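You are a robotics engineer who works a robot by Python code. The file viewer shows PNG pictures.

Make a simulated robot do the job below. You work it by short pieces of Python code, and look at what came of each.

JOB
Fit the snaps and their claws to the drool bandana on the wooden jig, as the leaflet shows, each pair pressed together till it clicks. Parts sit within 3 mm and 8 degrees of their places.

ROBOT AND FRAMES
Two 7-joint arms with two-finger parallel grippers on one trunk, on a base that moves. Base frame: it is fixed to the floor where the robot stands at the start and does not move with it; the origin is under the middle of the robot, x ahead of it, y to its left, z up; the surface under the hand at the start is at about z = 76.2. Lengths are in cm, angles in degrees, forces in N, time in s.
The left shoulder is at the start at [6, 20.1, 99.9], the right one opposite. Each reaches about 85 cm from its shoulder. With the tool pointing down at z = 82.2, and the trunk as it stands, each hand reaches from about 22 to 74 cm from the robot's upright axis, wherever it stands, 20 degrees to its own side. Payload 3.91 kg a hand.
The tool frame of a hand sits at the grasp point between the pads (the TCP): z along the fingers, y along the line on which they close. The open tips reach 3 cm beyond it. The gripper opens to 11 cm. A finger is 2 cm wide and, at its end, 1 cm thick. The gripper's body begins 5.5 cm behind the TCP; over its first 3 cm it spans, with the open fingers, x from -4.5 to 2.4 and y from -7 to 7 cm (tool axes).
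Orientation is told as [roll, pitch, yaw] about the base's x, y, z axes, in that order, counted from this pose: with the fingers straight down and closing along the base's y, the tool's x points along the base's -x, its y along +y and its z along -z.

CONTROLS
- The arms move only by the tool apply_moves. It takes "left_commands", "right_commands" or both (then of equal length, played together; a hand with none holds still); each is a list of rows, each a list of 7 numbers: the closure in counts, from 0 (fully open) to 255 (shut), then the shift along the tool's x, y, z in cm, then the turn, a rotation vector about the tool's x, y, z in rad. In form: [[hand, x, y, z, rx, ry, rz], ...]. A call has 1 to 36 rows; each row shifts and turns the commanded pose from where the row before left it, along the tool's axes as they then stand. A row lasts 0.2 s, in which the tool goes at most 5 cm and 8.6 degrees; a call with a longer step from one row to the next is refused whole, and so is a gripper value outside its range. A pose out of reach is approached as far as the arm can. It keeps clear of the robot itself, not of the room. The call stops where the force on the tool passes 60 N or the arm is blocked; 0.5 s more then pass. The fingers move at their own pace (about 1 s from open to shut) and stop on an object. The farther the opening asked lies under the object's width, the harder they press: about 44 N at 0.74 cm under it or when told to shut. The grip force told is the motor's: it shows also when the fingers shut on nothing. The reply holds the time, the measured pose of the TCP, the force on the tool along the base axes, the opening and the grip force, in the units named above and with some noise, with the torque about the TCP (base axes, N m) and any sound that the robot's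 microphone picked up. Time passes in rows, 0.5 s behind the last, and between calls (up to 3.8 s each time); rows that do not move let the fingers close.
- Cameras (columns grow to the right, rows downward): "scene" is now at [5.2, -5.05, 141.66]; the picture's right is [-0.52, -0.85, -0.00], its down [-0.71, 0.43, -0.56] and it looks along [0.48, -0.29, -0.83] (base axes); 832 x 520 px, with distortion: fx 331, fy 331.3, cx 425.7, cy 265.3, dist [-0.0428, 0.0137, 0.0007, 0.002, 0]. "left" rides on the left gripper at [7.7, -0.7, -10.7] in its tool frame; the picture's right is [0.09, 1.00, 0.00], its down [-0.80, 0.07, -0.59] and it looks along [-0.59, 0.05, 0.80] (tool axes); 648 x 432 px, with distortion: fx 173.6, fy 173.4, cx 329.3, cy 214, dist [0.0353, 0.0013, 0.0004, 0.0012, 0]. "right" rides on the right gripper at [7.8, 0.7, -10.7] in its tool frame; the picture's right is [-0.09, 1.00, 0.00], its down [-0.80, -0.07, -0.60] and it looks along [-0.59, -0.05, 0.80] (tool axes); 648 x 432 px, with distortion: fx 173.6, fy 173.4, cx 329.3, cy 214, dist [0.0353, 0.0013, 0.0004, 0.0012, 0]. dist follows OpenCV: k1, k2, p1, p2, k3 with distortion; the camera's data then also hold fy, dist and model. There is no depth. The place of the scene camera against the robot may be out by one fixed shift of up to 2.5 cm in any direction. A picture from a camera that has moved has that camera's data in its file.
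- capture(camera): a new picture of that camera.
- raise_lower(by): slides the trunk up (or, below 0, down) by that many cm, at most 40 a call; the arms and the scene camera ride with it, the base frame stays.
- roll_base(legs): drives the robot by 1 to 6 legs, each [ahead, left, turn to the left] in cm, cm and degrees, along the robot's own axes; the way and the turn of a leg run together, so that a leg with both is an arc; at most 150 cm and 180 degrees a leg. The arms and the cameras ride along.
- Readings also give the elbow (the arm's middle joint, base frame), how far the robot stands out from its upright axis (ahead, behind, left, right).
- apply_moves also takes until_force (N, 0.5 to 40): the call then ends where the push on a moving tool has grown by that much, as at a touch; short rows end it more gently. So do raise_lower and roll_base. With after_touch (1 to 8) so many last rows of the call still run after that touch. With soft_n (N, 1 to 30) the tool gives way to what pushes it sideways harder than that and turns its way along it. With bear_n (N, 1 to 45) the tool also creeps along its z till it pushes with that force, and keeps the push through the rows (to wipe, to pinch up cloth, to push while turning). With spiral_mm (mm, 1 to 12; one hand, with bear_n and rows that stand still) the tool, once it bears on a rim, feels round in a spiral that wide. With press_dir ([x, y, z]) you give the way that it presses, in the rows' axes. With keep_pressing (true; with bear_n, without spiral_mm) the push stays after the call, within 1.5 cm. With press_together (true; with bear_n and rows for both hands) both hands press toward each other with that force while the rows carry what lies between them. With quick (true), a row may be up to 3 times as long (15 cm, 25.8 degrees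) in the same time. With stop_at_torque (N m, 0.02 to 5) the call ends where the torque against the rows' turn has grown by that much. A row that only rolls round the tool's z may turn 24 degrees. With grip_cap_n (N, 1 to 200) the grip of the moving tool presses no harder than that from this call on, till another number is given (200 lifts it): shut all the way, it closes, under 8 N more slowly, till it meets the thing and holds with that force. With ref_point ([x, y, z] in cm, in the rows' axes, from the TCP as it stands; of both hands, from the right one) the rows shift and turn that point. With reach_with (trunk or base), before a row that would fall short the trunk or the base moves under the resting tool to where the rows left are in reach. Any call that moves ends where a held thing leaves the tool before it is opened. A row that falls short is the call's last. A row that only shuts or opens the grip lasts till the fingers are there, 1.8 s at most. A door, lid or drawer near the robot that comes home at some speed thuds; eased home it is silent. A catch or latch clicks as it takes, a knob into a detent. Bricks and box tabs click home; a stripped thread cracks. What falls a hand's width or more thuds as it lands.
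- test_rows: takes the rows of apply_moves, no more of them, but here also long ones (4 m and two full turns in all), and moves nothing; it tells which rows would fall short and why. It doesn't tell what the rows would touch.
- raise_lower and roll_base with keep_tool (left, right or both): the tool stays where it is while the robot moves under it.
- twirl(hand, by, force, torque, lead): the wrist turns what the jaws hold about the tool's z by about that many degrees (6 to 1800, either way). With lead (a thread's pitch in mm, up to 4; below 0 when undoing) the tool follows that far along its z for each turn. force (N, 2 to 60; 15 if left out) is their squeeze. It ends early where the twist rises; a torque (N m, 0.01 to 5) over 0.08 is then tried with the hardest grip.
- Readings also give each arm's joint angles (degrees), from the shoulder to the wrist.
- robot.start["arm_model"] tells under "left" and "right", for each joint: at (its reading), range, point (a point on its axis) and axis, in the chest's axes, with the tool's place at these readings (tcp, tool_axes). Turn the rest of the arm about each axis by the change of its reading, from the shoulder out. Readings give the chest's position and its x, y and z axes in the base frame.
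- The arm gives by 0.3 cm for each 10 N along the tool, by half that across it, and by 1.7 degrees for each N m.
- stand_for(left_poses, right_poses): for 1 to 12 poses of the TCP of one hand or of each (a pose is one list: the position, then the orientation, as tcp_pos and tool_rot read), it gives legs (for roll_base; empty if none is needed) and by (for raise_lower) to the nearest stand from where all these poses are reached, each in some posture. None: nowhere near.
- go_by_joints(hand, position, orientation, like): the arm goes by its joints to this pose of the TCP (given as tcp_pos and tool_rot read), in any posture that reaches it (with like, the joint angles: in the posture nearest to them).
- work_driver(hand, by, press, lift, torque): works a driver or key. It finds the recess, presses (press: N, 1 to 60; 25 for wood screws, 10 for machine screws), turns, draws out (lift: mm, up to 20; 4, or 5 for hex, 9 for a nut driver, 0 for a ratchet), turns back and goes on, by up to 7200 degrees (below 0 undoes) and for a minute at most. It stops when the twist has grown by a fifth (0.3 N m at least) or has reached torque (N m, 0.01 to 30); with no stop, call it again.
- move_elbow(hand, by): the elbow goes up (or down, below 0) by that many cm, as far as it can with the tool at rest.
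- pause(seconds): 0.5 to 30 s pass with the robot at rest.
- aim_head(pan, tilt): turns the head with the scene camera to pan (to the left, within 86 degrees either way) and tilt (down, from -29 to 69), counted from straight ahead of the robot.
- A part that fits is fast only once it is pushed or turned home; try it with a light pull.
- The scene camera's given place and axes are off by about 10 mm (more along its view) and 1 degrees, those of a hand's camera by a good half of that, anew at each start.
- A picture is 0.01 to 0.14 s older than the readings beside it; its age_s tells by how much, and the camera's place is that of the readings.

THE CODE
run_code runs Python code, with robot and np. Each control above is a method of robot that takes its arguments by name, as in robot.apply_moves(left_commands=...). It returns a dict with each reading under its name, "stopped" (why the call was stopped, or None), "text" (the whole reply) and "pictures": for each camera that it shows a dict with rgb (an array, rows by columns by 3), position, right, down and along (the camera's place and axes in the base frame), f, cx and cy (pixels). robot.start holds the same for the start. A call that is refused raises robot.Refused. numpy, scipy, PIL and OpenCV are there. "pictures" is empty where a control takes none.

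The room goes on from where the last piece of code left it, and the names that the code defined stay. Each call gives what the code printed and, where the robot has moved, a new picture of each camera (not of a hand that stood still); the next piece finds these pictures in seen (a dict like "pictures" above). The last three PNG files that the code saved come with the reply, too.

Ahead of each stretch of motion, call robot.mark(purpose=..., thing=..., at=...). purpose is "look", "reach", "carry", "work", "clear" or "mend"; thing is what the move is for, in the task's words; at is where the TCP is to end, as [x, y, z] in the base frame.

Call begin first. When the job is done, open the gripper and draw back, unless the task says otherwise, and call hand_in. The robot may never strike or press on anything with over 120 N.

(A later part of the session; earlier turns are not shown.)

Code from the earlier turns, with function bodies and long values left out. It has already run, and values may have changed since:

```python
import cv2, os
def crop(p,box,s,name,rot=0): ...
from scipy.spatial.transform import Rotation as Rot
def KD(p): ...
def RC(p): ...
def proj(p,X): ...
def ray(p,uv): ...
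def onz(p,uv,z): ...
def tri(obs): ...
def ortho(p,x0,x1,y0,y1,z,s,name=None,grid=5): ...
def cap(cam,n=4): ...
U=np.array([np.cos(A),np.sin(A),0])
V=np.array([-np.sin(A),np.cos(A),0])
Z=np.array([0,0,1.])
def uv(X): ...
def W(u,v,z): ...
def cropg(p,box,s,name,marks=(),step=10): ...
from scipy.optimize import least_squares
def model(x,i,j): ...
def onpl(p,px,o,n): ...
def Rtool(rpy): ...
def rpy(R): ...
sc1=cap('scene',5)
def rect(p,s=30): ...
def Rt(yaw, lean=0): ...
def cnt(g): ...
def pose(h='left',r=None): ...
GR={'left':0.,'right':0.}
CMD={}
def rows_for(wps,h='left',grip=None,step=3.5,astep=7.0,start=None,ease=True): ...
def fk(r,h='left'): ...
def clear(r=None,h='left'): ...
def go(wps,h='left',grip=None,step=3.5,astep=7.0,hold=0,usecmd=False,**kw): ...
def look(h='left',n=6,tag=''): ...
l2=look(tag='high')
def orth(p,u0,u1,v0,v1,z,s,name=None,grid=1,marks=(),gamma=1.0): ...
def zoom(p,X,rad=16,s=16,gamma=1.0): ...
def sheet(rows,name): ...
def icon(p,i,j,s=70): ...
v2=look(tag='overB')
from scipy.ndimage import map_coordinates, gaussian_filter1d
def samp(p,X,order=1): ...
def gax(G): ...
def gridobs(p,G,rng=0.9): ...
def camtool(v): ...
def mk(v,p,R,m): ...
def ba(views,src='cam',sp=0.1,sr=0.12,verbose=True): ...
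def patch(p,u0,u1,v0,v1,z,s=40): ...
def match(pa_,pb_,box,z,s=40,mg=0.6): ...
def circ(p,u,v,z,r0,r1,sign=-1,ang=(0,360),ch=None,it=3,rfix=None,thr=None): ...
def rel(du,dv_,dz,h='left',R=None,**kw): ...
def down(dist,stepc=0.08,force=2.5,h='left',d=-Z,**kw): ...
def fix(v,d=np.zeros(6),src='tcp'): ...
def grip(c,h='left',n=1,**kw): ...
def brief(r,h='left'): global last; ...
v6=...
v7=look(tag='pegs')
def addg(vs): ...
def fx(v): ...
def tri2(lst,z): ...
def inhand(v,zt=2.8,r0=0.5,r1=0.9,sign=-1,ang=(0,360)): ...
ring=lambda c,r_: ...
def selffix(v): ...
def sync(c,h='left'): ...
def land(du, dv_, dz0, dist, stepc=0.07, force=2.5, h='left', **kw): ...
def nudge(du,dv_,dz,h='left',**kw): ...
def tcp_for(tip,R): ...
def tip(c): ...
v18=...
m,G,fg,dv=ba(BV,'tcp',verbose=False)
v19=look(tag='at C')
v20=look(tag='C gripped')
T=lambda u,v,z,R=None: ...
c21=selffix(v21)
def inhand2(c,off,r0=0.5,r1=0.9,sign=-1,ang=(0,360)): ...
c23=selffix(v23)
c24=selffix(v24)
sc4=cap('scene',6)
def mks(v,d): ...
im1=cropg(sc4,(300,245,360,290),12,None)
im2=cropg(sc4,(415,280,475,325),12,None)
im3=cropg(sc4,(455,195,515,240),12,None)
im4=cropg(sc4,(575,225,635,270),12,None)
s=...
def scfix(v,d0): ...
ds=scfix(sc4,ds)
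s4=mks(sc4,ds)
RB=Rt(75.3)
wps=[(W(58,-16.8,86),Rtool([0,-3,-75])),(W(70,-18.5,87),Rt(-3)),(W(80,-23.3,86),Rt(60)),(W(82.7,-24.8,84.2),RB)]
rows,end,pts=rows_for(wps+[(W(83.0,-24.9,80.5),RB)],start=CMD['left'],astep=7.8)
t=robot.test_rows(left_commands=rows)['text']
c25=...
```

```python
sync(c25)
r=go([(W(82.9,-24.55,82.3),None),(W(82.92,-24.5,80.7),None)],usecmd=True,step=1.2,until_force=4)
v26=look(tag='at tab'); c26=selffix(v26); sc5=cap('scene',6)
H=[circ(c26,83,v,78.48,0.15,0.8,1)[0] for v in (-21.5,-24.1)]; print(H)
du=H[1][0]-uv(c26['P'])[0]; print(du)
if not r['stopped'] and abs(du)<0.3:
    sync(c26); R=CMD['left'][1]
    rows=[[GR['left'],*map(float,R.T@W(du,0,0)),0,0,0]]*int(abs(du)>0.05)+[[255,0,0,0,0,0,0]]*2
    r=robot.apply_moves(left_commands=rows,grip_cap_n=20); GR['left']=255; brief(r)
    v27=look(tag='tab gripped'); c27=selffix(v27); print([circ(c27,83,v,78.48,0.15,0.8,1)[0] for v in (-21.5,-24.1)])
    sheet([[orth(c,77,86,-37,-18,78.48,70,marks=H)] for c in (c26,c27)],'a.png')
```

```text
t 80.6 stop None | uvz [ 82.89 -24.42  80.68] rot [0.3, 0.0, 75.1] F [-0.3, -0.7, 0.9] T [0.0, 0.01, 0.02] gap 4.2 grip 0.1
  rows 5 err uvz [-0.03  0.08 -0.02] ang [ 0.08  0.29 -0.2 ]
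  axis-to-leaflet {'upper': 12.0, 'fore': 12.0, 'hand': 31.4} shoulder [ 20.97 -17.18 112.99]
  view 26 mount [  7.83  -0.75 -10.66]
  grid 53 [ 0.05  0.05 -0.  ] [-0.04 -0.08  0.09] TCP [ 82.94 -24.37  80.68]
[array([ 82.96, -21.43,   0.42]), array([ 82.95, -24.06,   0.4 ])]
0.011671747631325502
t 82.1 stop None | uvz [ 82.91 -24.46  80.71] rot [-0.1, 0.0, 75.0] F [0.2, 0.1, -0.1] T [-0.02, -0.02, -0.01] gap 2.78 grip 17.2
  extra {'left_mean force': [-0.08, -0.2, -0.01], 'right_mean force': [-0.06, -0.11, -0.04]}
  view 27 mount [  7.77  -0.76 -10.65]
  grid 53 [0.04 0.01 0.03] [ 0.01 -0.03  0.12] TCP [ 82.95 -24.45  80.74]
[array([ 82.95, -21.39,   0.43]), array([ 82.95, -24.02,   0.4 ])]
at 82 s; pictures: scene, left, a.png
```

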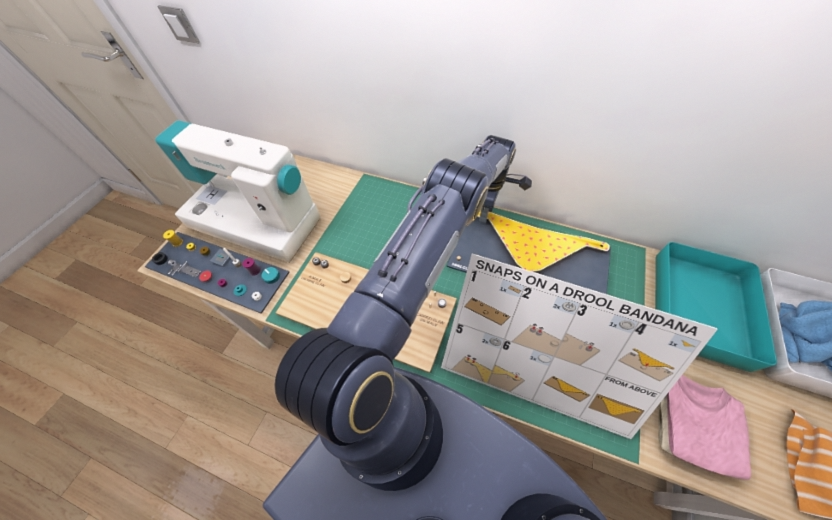

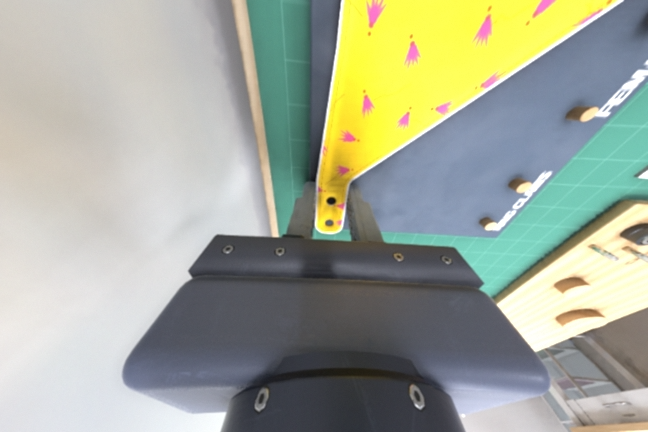

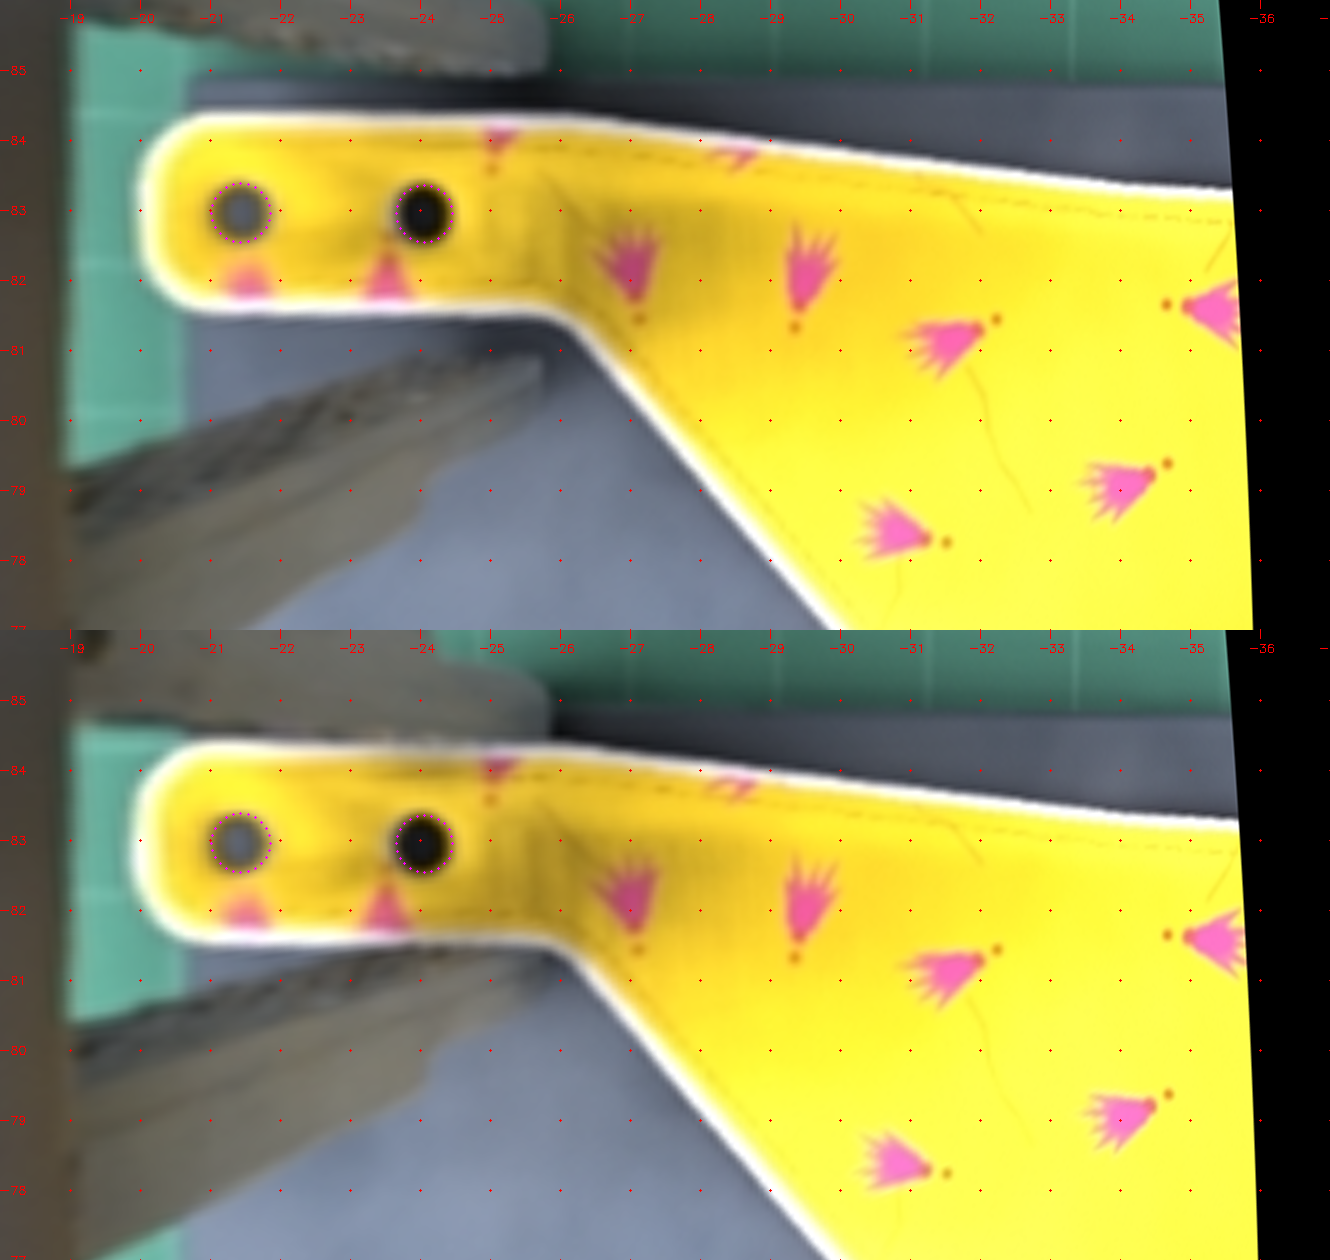

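```python
sc6=cap('scene',6); sync(c27)
robot.mark(purpose='carry',thing='drool bandana',at=list(W(52,12.05,81.2)))
rows,end,pts=rows_for([(CMD['left'][0]+W(-0.2,0,3.0),None)],start=CMD['left'],step=0.9)
r=robot.apply_moves(left_commands=[[255,0,0,0,0,0,0]]*2+rows,grip_cap_n=200); CMD['left']=end; brief(r)
v28=look(tag='bandana lifted'); c28=selffix(v28); sc7=cap('scene',6)
def toolview(v): return mk(v,c27['P'],c27['Q'],m)
sheet([[orth(toolview(v),77,86,-37,-18,78.48,70,marks=H)] for v in (v27,v28)],'a.png')
sheet([[cropg(s_,(460,190,630,280),7,None)] for s_ in (sc6,sc7)],'b.png')
```

```text
t 84.0 stop None | uvz [ 82.72 -24.53  83.65] rot [-0.1, -0.1, 75.0] F [0.5, 0.0, 0.0] T [0.01, -0.05, 0.0] gap 2.74 grip 42.1
  view 28 mount [  7.74  -0.68 -10.74]
  grid 66 [-0.    0.02  0.09] [ 0.01 -0.03  0.1 ] TCP [ 82.72 -24.51  83.74]
at 84 s; pictures: scene, left, a.png, b.png
```

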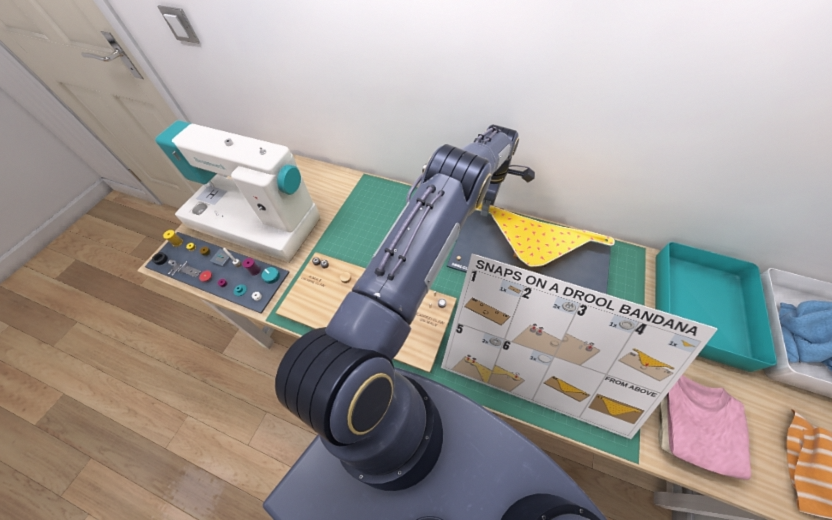

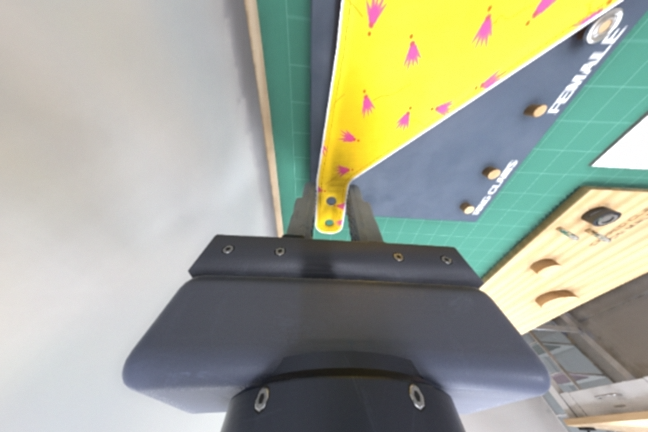

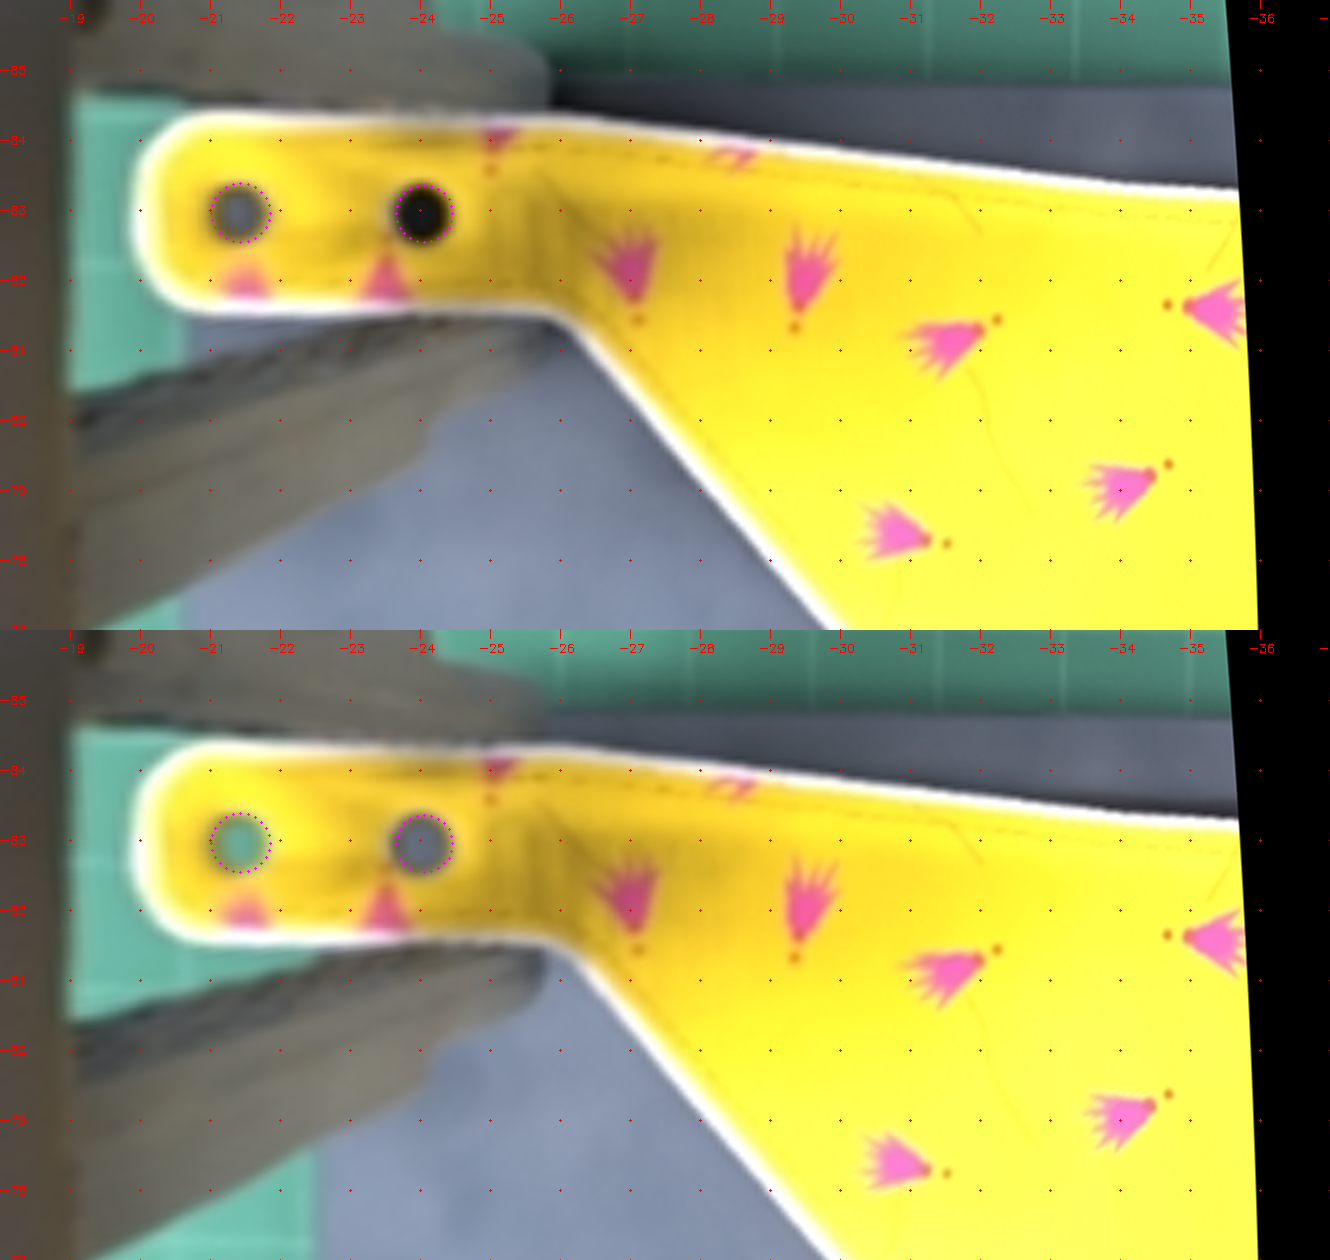

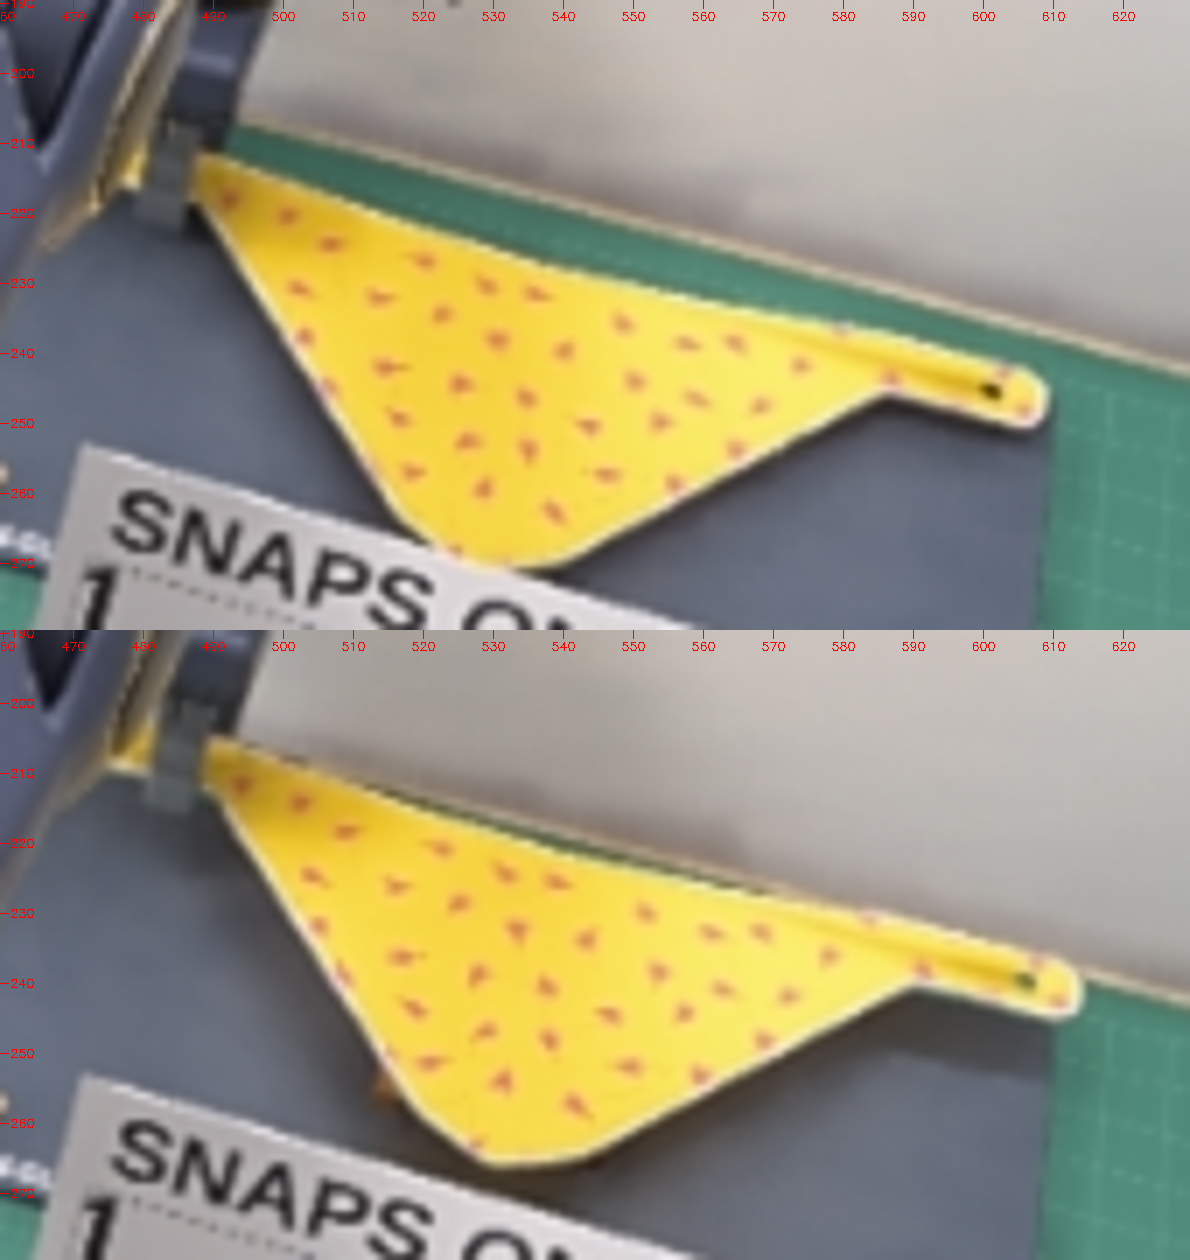

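```python
sync(c28); RB=Rt(75.1)
r=go([(W(79,-12,85),None),(W(70,5,85),None),(W(60,11.8,84.8),None),(W(52.0,12.02,83.0),RB)],usecmd=True,step=2.8)
v29=look(tag='bandana over jig'); c29=selffix(v29); sc8=cap('scene',8)
orth(c29,49,55,8,18,78.6,120,'a.png',marks=[(52.03,12.45,.7),(52.06,15.05,.7)],grid=0.5)
cropg(sc8,(330,190,630,350),5,'b.png')
```

```text
t 88.5 stop None | uvz [52.   12.07 82.87] rot [-0.1, -0.1, 74.9] F [-0.8, -0.2, -1.1] T [0.0, -0.05, 0.02] gap 2.74 grip 42.1
  rows 21 err uvz [-0.    0.05 -0.13] ang [ 0.07 -0.12 -0.2 ]
  axis-to-leaflet {'upper': 32.7, 'fore': 36.5, 'hand': 38.5} shoulder [ 20.79 -16.99 112.82]
  view 29 mount [  7.77  -0.85 -10.59]
  grid 116 [-0.01  0.04 -0.06] [-0.07 -0.06  0.12] TCP [51.98 12.11 82.81]
at 89 s; pictures: scene, left, a.png, b.png
```

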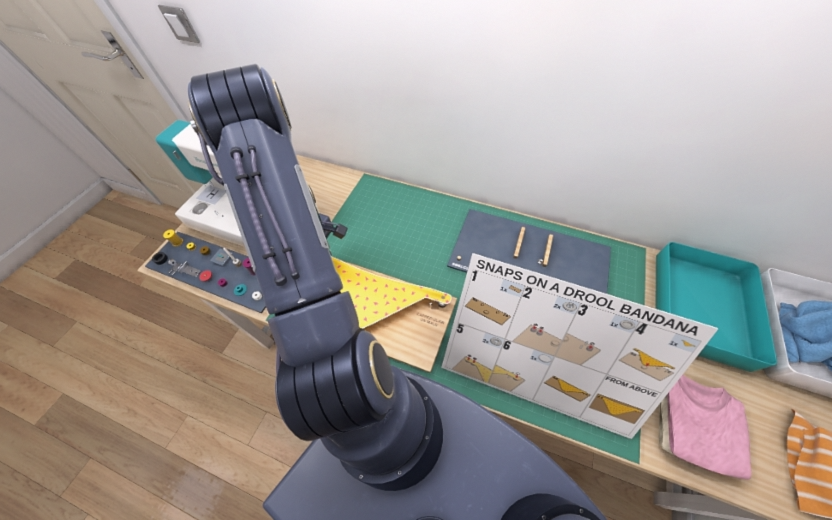

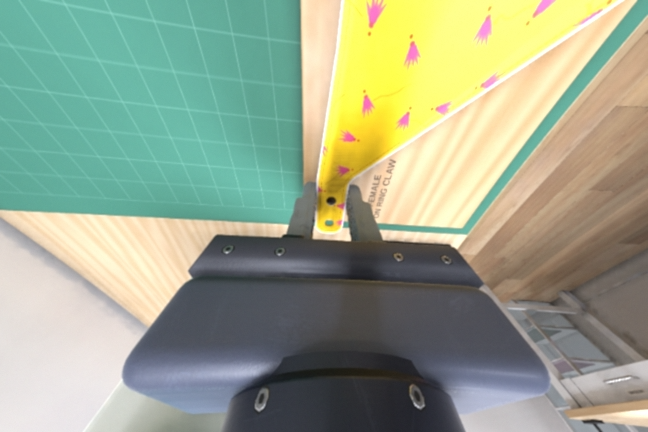

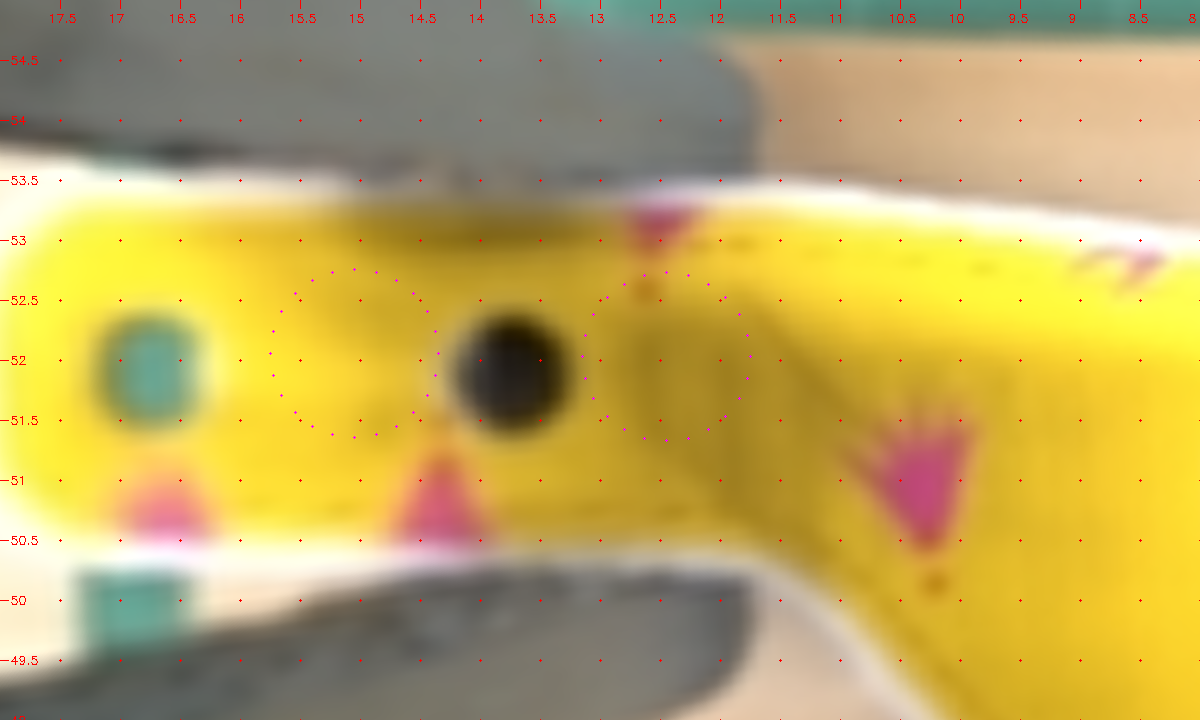

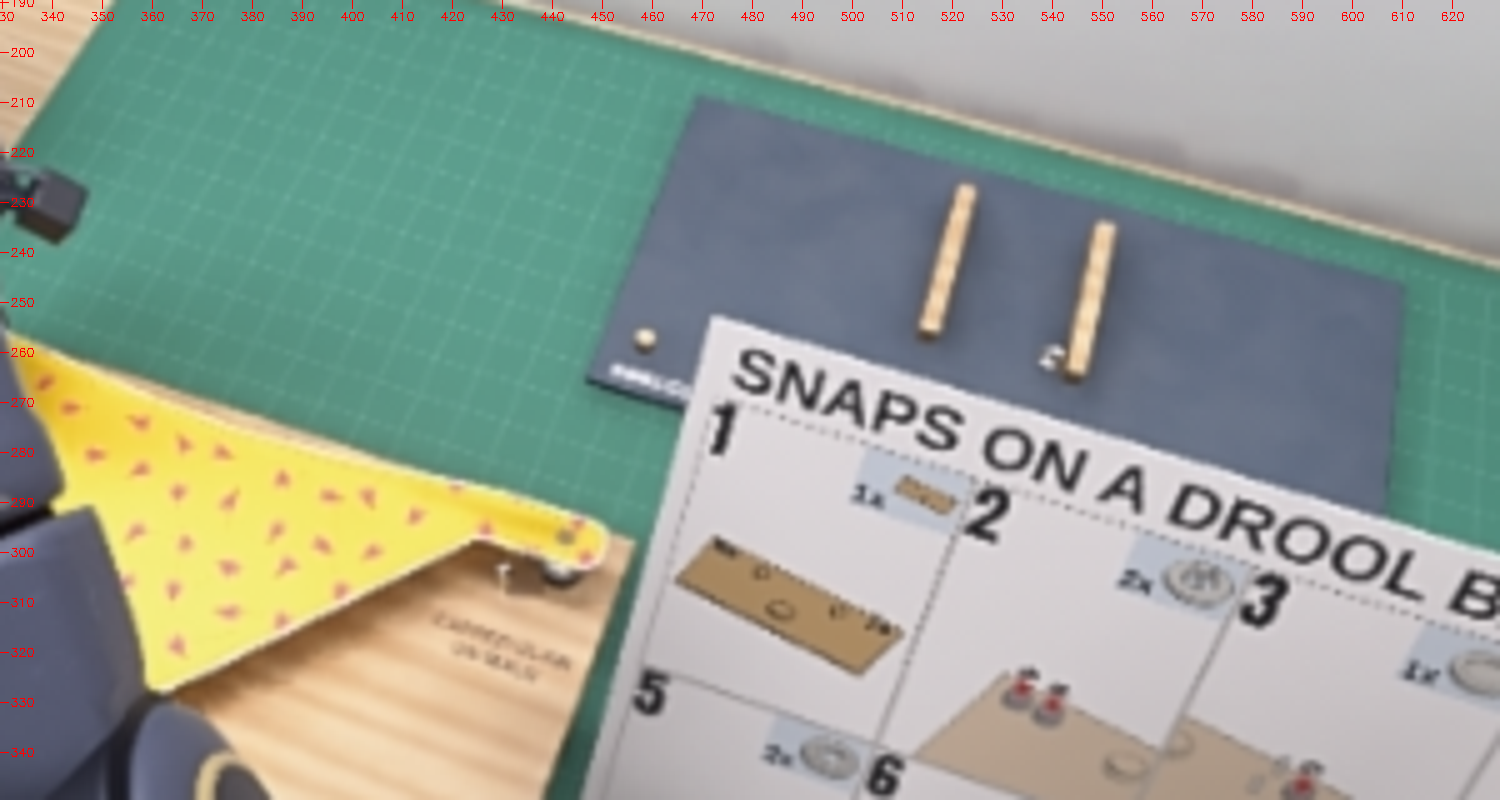

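```python
s=least_squares(lambda d:np.r_[d[:3]/1.5,np.degrees(d[3:])/1,np.concatenate([(proj(mks(sc4,d),X)-px)/0.5 for X,px in [(W(82.96,-21.45,78.48),(474.7,211.5)),(W(82.55,-58.05,78.48),(601.3,245.3)),(W(52.06,15.05,78.7),(316.5,261)),(W(52.03,12.45,78.7),(324.5,263.5)),(W(51.4,-21.43,78.7),(441.8,302.1))]])],np.zeros(6)); ds=s.x; s4=mks(sc4,ds); print(ds)
def shift(a,b,box,mg=3):
    A_=a['rgb'].astype(np.float32).mean(2); B_=b['rgb'].astype(np.float32).mean(2); k=8
    ta=cv2.resize(A_[box[1]:box[3],box[0]:box[2]],None,fx=k,fy=k,interpolation=cv2.INTER_CUBIC); tb=cv2.resize(B_[box[1]-mg:box[3]+mg,box[0]-mg:box[2]+mg],None,fx=k,fy=k,interpolation=cv2.INTER_CUBIC)
    c=cv2.matchTemplate(tb,ta,cv2.TM_CCOEFF_NORMED); i,j=np.unravel_index(c.argmax(),c.shape); sub=lambda a,b,c:0.5*(a-c)/(a-2*b+c)
    return np.array([j+sub(*c[i,j-1:j+2]),i+sub(*c[i-1:i+2,j])])/k-mg
def sreg(b):
    sh_=[shift(sc4,b,bx) for bx in [(414,312,446,328),(455,305,500,345),(400,335,445,375)]]; d=np.mean(sh_,0); print('  reg',np.round(sh_,2).tolist())
    q=dict(s4); q['rgb']=b['rgb']; q['cx']=s4['cx']+d[0]; q['cy']=s4['cy']+d[1]; return q
kM,e=circ(s4,51.4,-21.43,78.7,0.3,1.1,-1,ang=(150,400)); print('male in scene',kM,e)
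print('H3 on mat',[circ(fx(v),82.6,-58,78.48,0.15,0.8,1)[0] for v in (v2,v6,v18,v19,v20)])
OH=[c27['Q'].T@(W(*p)-c27['P']) for p in [(82.96,-21.42,78.48),(82.94,-24.03,78.48),(82.5,-58.0,78.48),(67.5,-39.5,78.48)]]
def bstate(c,sc):
    Hs=[uv(c['P']+c['Q']@o) for o in OH]; print('  holes by hand',Hs,'rpy',rpy(c['Q']))
    q=sreg(sc); z=Hs[2][2]
    k,e=circ(q,Hs[2][0],Hs[2][1],z,0.1,0.9,1,ch=(1,0,-1)); print('  H3 by scene',k,e)
    orth(q,46,57,-25,-12,z,85,'a.png',marks=[(51.4,-21.43,0.4),(49.72,-18.9,.2),(53.1,-18.95,.2)])
    return Hs,k
Hs,k=bstate(c29,sc8)
for c in (c21,c23,c24): print('pins',[uv(onz(c,proj(c,W(u,v,78.5)),z)) for u,v,z in [(53.0,-18.5,77.3),(49.72,-18.42,77.3)]])
print('pin tops',tri2([(fx(v7),53.3,-19.05),(c21,*uv(onz(c21,proj(c21,W(53.38,-19.4,78.5)),79.3))[:2])],79.3),tri2([(fx(v7),49.85,-19.05),(c21,*uv(onz(c21,proj(c21,W(49.65,-19.33,78.5)),79.3))[:2])],79.3))
```

```text
[ 1.3  -0.35 -0.09 -0.    0.01 -0.01]
male in scene [ 51.48 -21.36   0.68] 0.021405434203632535
H3 on mat [array([ 82.49, -58.07,   0.39]), array([ 82.64, -58.08,   0.4 ]), array([ 82.66, -58.11,   0.39]), array([ 82.65, -58.15,   0.36]), array([ 82.61, -58.12,   0.36])]
  holes by hand [array([52.  , 15.13, 80.55]), array([51.97, 12.52, 80.55]), array([ 51.47, -21.45,  80.53]), array([36.51, -2.92, 80.52])] rpy [-0.18 -0.04 75.02]
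  reg [[0.32, -0.02], [0.38, -0.06], [0.24, -0.08]]
  H3 by scene [ 51.86 -21.29   0.38] 0.032676191208947436
pins [array([ 53.19, -19.01,  77.3 ]), array([ 49.68, -18.92,  77.3 ])]
pins [array([ 53.25, -19.08,  77.3 ]), array([ 49.68, -18.99,  77.3 ])]
pins [array([ 53.19, -19.01,  77.3 ]), array([ 49.68, -18.92,  77.3 ])]
pin tops (array([ 53.26, -19.03,  79.26]), [array([ 0.1, -0. ]), array([ 0.1, -0.1])]) (array([ 49.71, -18.97,  79.19]), [array([ 0.4, -0.1]), array([ 0.3, -0.2])])
at 89 s; pictures: a.png
```

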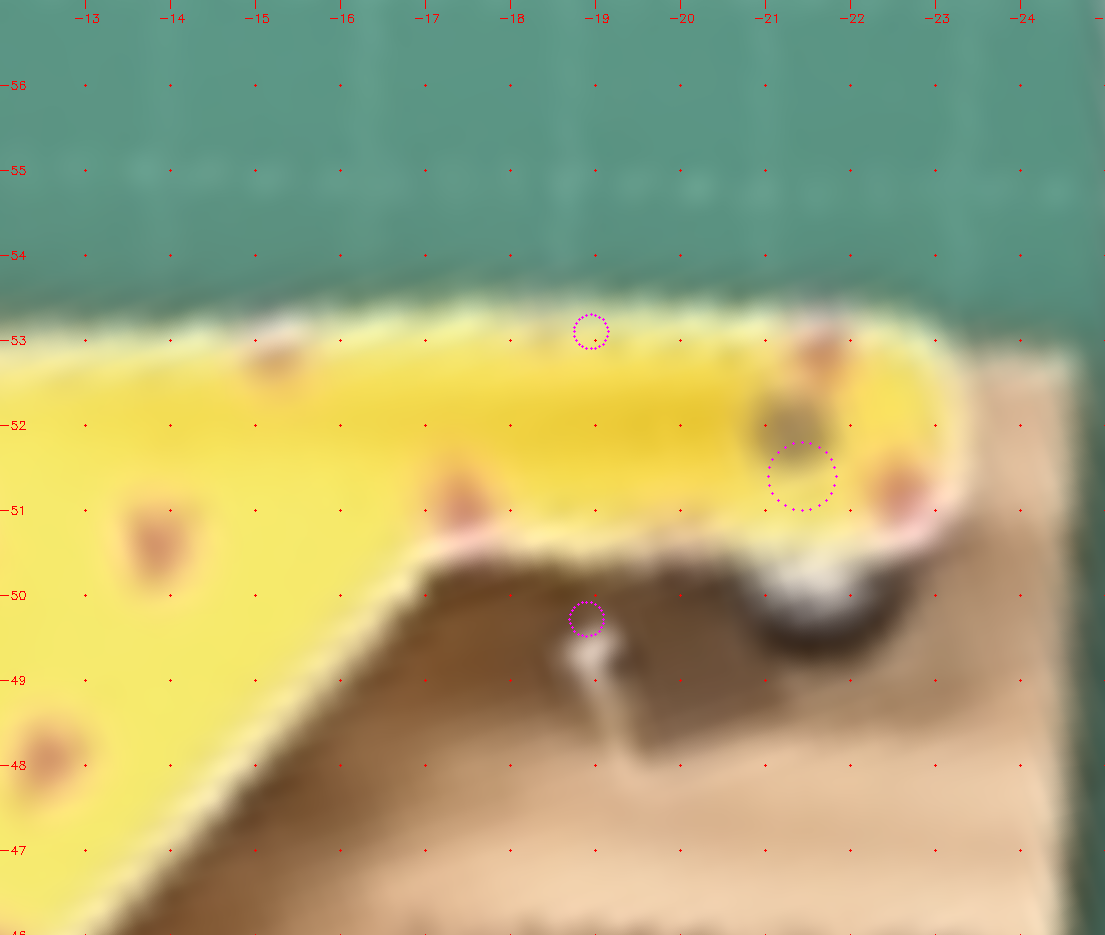

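```python
def fine(du,dv_,dz,dyaw=0,dtilt=0,droll=0,n=3,hold=2,h='left',**kw):
    # dtilt>0 lowers the right (-v) end; droll>0 lowers the far (+u) side
    p,R=CMD[h]; w=np.radians(dyaw*Z+dtilt*U+droll*V)
    rows=[[GR[h],*map(float,R.T@W(du,dv_,dz)/n),*map(float,R.T@w/n)]]*n+[[GR[h],0,0,0,0,0,0]]*hold
    r=robot.apply_moves(**{h+'_commands':rows},**kw); CMD[h]=(p+W(du,dv_,dz),Rot.from_rotvec(w).as_matrix()@R); brief(r,h); print('  torque uvz',uv(r[h+'_torque'])); return r
sync(c29)
r=fine(0.06,-0.08,-0.9,dyaw=-0.6,hold=0)
v30=look(tag='bandana low'); c30=selffix(v30); sc9=cap('scene',8)
Hs,k=bstate(c30,sc9)
```

```text
t 89.4 stop None | uvz [52.   12.07 81.88] rot [-0.1, 0.5, 74.6] F [-0.6, -0.3, -0.6] T [0.07, -0.02, 0.03] gap 2.74 grip 42.2
  torque uvz [ 0.07 -0.    0.03]
  view 30 mount [  7.79  -0.77 -10.76]
  grid 109 [-0.01 -0.    0.03] [ 0.01 -0.09 -0.04] TCP [51.99 12.06 81.91]
  holes by hand [array([52.03, 15.07, 79.63]), array([51.98, 12.46, 79.65]), array([ 51.21, -21.5 ,  79.94]), array([36.39, -2.86, 79.77])] rpy [-0.19  0.47 74.56]
  reg [[0.33, 0.01], [0.38, -0.02], [0.28, -0.03]]
  H3 by scene [ 51.65 -21.28   0.25] 0.024481154777361847
at 89 s; pictures: scene, left, a.png
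```

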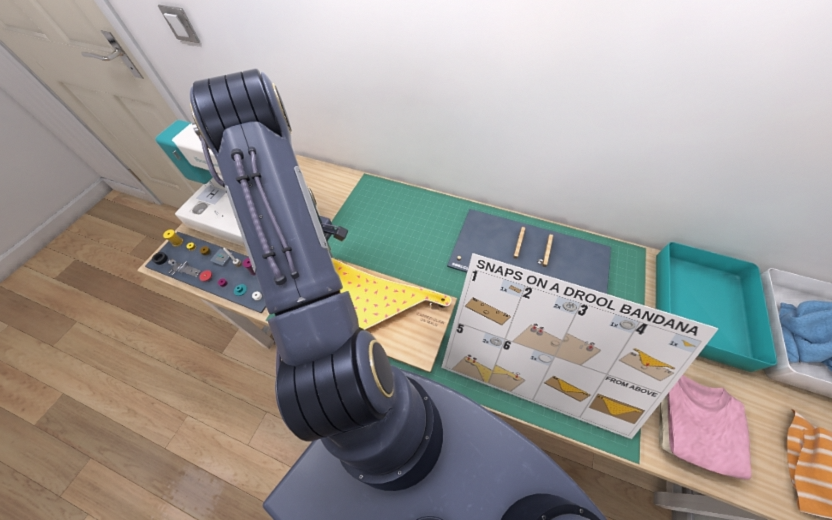

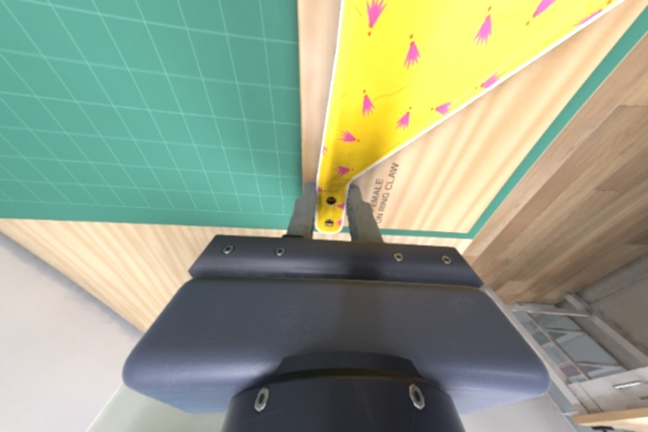

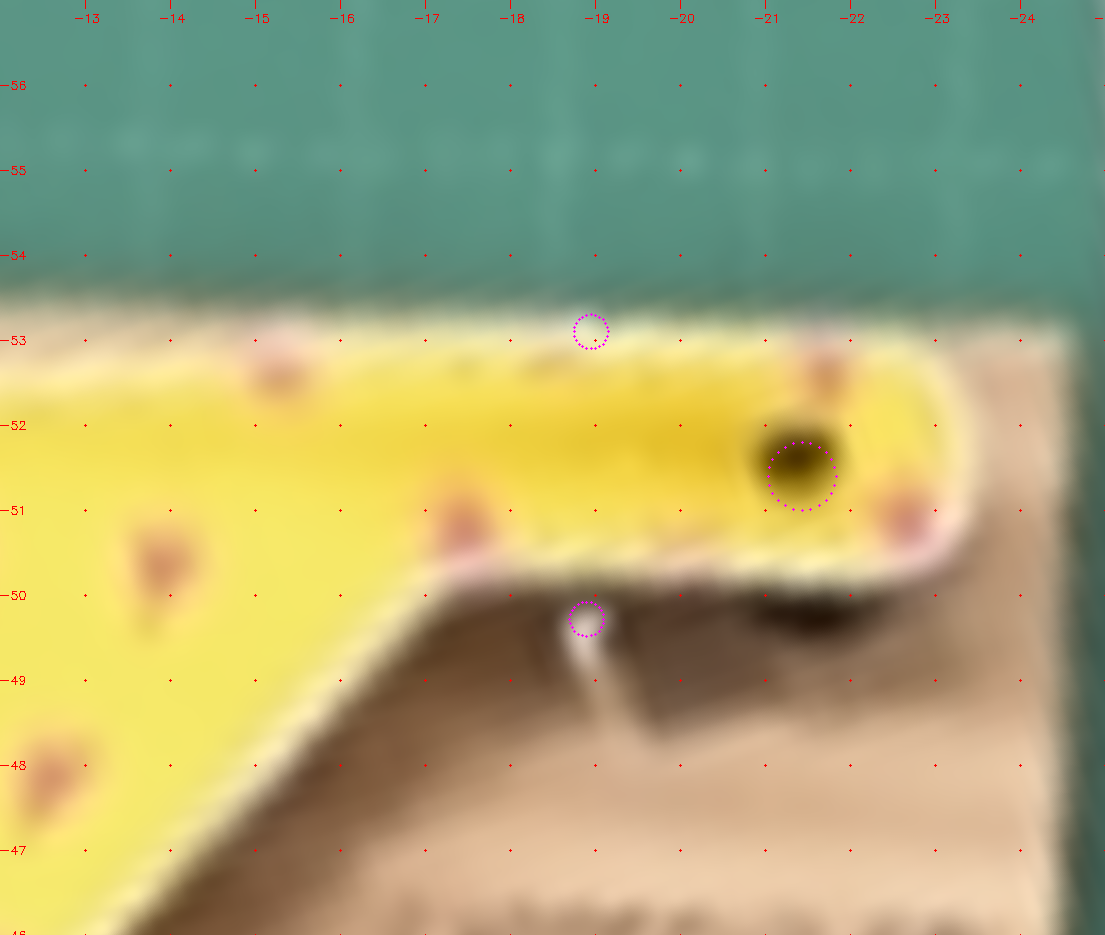

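```python
q6,q7,q9=sreg(sc6),sreg(sc7),sreg(sc9)
for q in (q6,q7): print(circ(q,51.4,-21.43,78.7,0.3,1.1,-1))
mkr=[(51.4,-21.43,0.4),(49.7,-18.96,.25),(53.23,-19.02,.25)]
sheet([[orth(q,47.5,55.5,-24.5,-16.5,79.3,85,marks=mkr) for q in (q7,q9)]],'a.png')
def prof(q,v0,v1,z):
    us=np.arange(48.5,55,0.02); vs=np.linspace(v0,v1,15); im,_=samp(q,us[:,None,None]*U+vs[None,:,None]*V+z*Z); return us,im.mean(1)
def tabmid(q,z):
    us,pr=prof(q,-20.6,-19.8,z); y=pr[:,0]*0.5+pr[:,1]*0.5-pr[:,2]; g_=gaussian_filter1d(y,4,order=1); a,b=us[g_.argmax()],us[g_.argmin()]; return np.round([a,b,(a+b)/2],2)
print(tabmid(q9,79.94),tabmid(sreg(sc8),80.53))
# same on the mat, before and after the lift
for nm,c,sc in (('rest',c27,sc5),('gripped',c27,sc6),('lifted',c28,sc7)):
    Hh=uv(c['P']+c['Q']@OH[2]); print(nm,Hh,circ(sreg(sc),Hh[0],Hh[1],Hh[2],0.1,0.9,1,ch=(1,0,-1)))
```

```text
reg [[0.56, 0.33], [-0.23, 0.13], [0.11, 0.43]]
  reg [[0.37, 0.29], [-0.23, 0.11], [0.08, 0.39]]
  reg [[0.33, 0.01], [0.38, -0.02], [0.28, -0.03]]
(array([ 51.5 , -21.26,   0.71]), 0.022354243731619552)
(array([ 51.49, -21.28,   0.71]), 0.018667464972696057)
  reg [[0.32, -0.02], [0.38, -0.06], [0.24, -0.08]]
[50.62 52.9  51.76] [50.84 53.12 51.98]
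  reg [[0.58, 0.37], [-0.22, 0.12], [0.1, 0.43]]
rest [ 82.5  -58.    78.48] (array([ 82.71, -58.07,   0.41]), 0.02722514864676082)
  reg [[0.56, 0.33], [-0.23, 0.13], [0.11, 0.43]]
gripped [ 82.5  -58.    78.48] (array([ 82.58, -58.09,   0.38]), 0.036733600345180084)
  reg [[0.37, 0.29], [-0.23, 0.11], [0.08, 0.39]]
lifted [ 82.26 -58.05  81.42] (array([ 82.43, -58.19,   0.4 ]), 0.023080533694371155)
at 89 s; pictures: a.png
```

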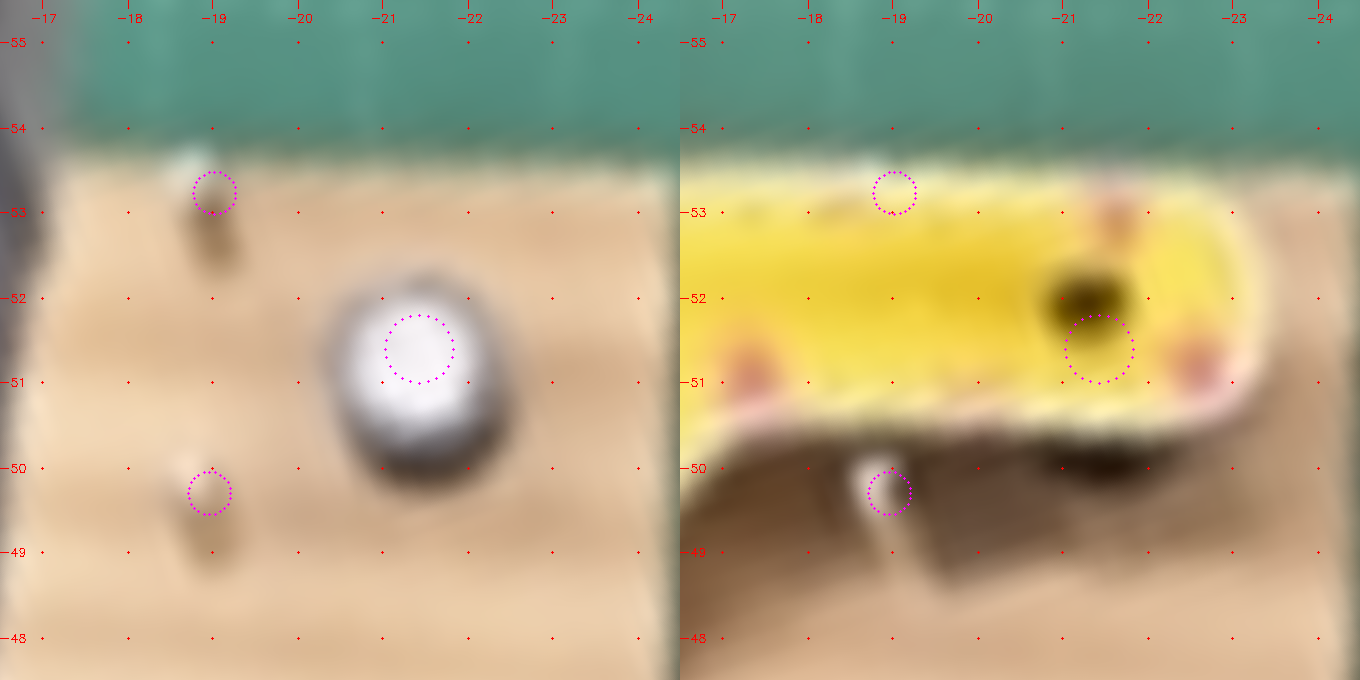

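```python
sync(c30)
r=fine(0.04,0,-0.3,dtilt=0.8,n=4)
v31=look(tag='bandana lower'); c31=selffix(v31); sc10=cap('scene',8)
Hs,k=bstate(c31,sc10); q=sreg(sc10); print(tabmid(q,Hs[2][2]))
sheet([[orth(q_,47.5,55.5,-24.5,-16.5,79.3,85,marks=mkr) for q_ in (q7,q)]],'a.png')
orth(c31,50,54,10,17,Hs[0][2],170,'b.png',marks=[(52.03,12.45,.4),(52.06,15.05,.4)],grid=0.5)
```

```text
t 90.7 stop None | uvz [52.17 12.01 81.62] rot [-0.1, -0.9, 74.5] F [0.4, 0.1, 0.1] T [0.06, -0.04, 0.02] gap 2.74 grip 42.1
  extra {'left_mean force': [0.11, -0.28, -0.43], 'right_mean force': [-0.22, 0.16, 0.12]}
  torque uvz [ 0.07 -0.02  0.02]
  view 31 mount [  7.74  -0.7  -10.66]
  grid 109 [-0.11  0.03 -0.  ] [-0.11 -0.05  0.03] TCP [52.07 12.04 81.62]
  holes by hand [array([52.11, 15.1 , 79.4 ]), array([52.06, 12.49, 79.36]), array([ 51.27, -21.47,  78.9 ]), array([36.46, -2.82, 79.13])] rpy [-0.18 -0.81 74.53]
  reg [[0.3, -0.01], [0.38, -0.04], [0.26, -0.04]]
  H3 by scene [ 51.73 -21.33   0.43] 0.02977780133378935
  reg [[0.3, -0.01], [0.38, -0.04], [0.26, -0.04]]
[50.66 52.88 51.77]
at 91 s; pictures: scene, left, a.png, b.png
```

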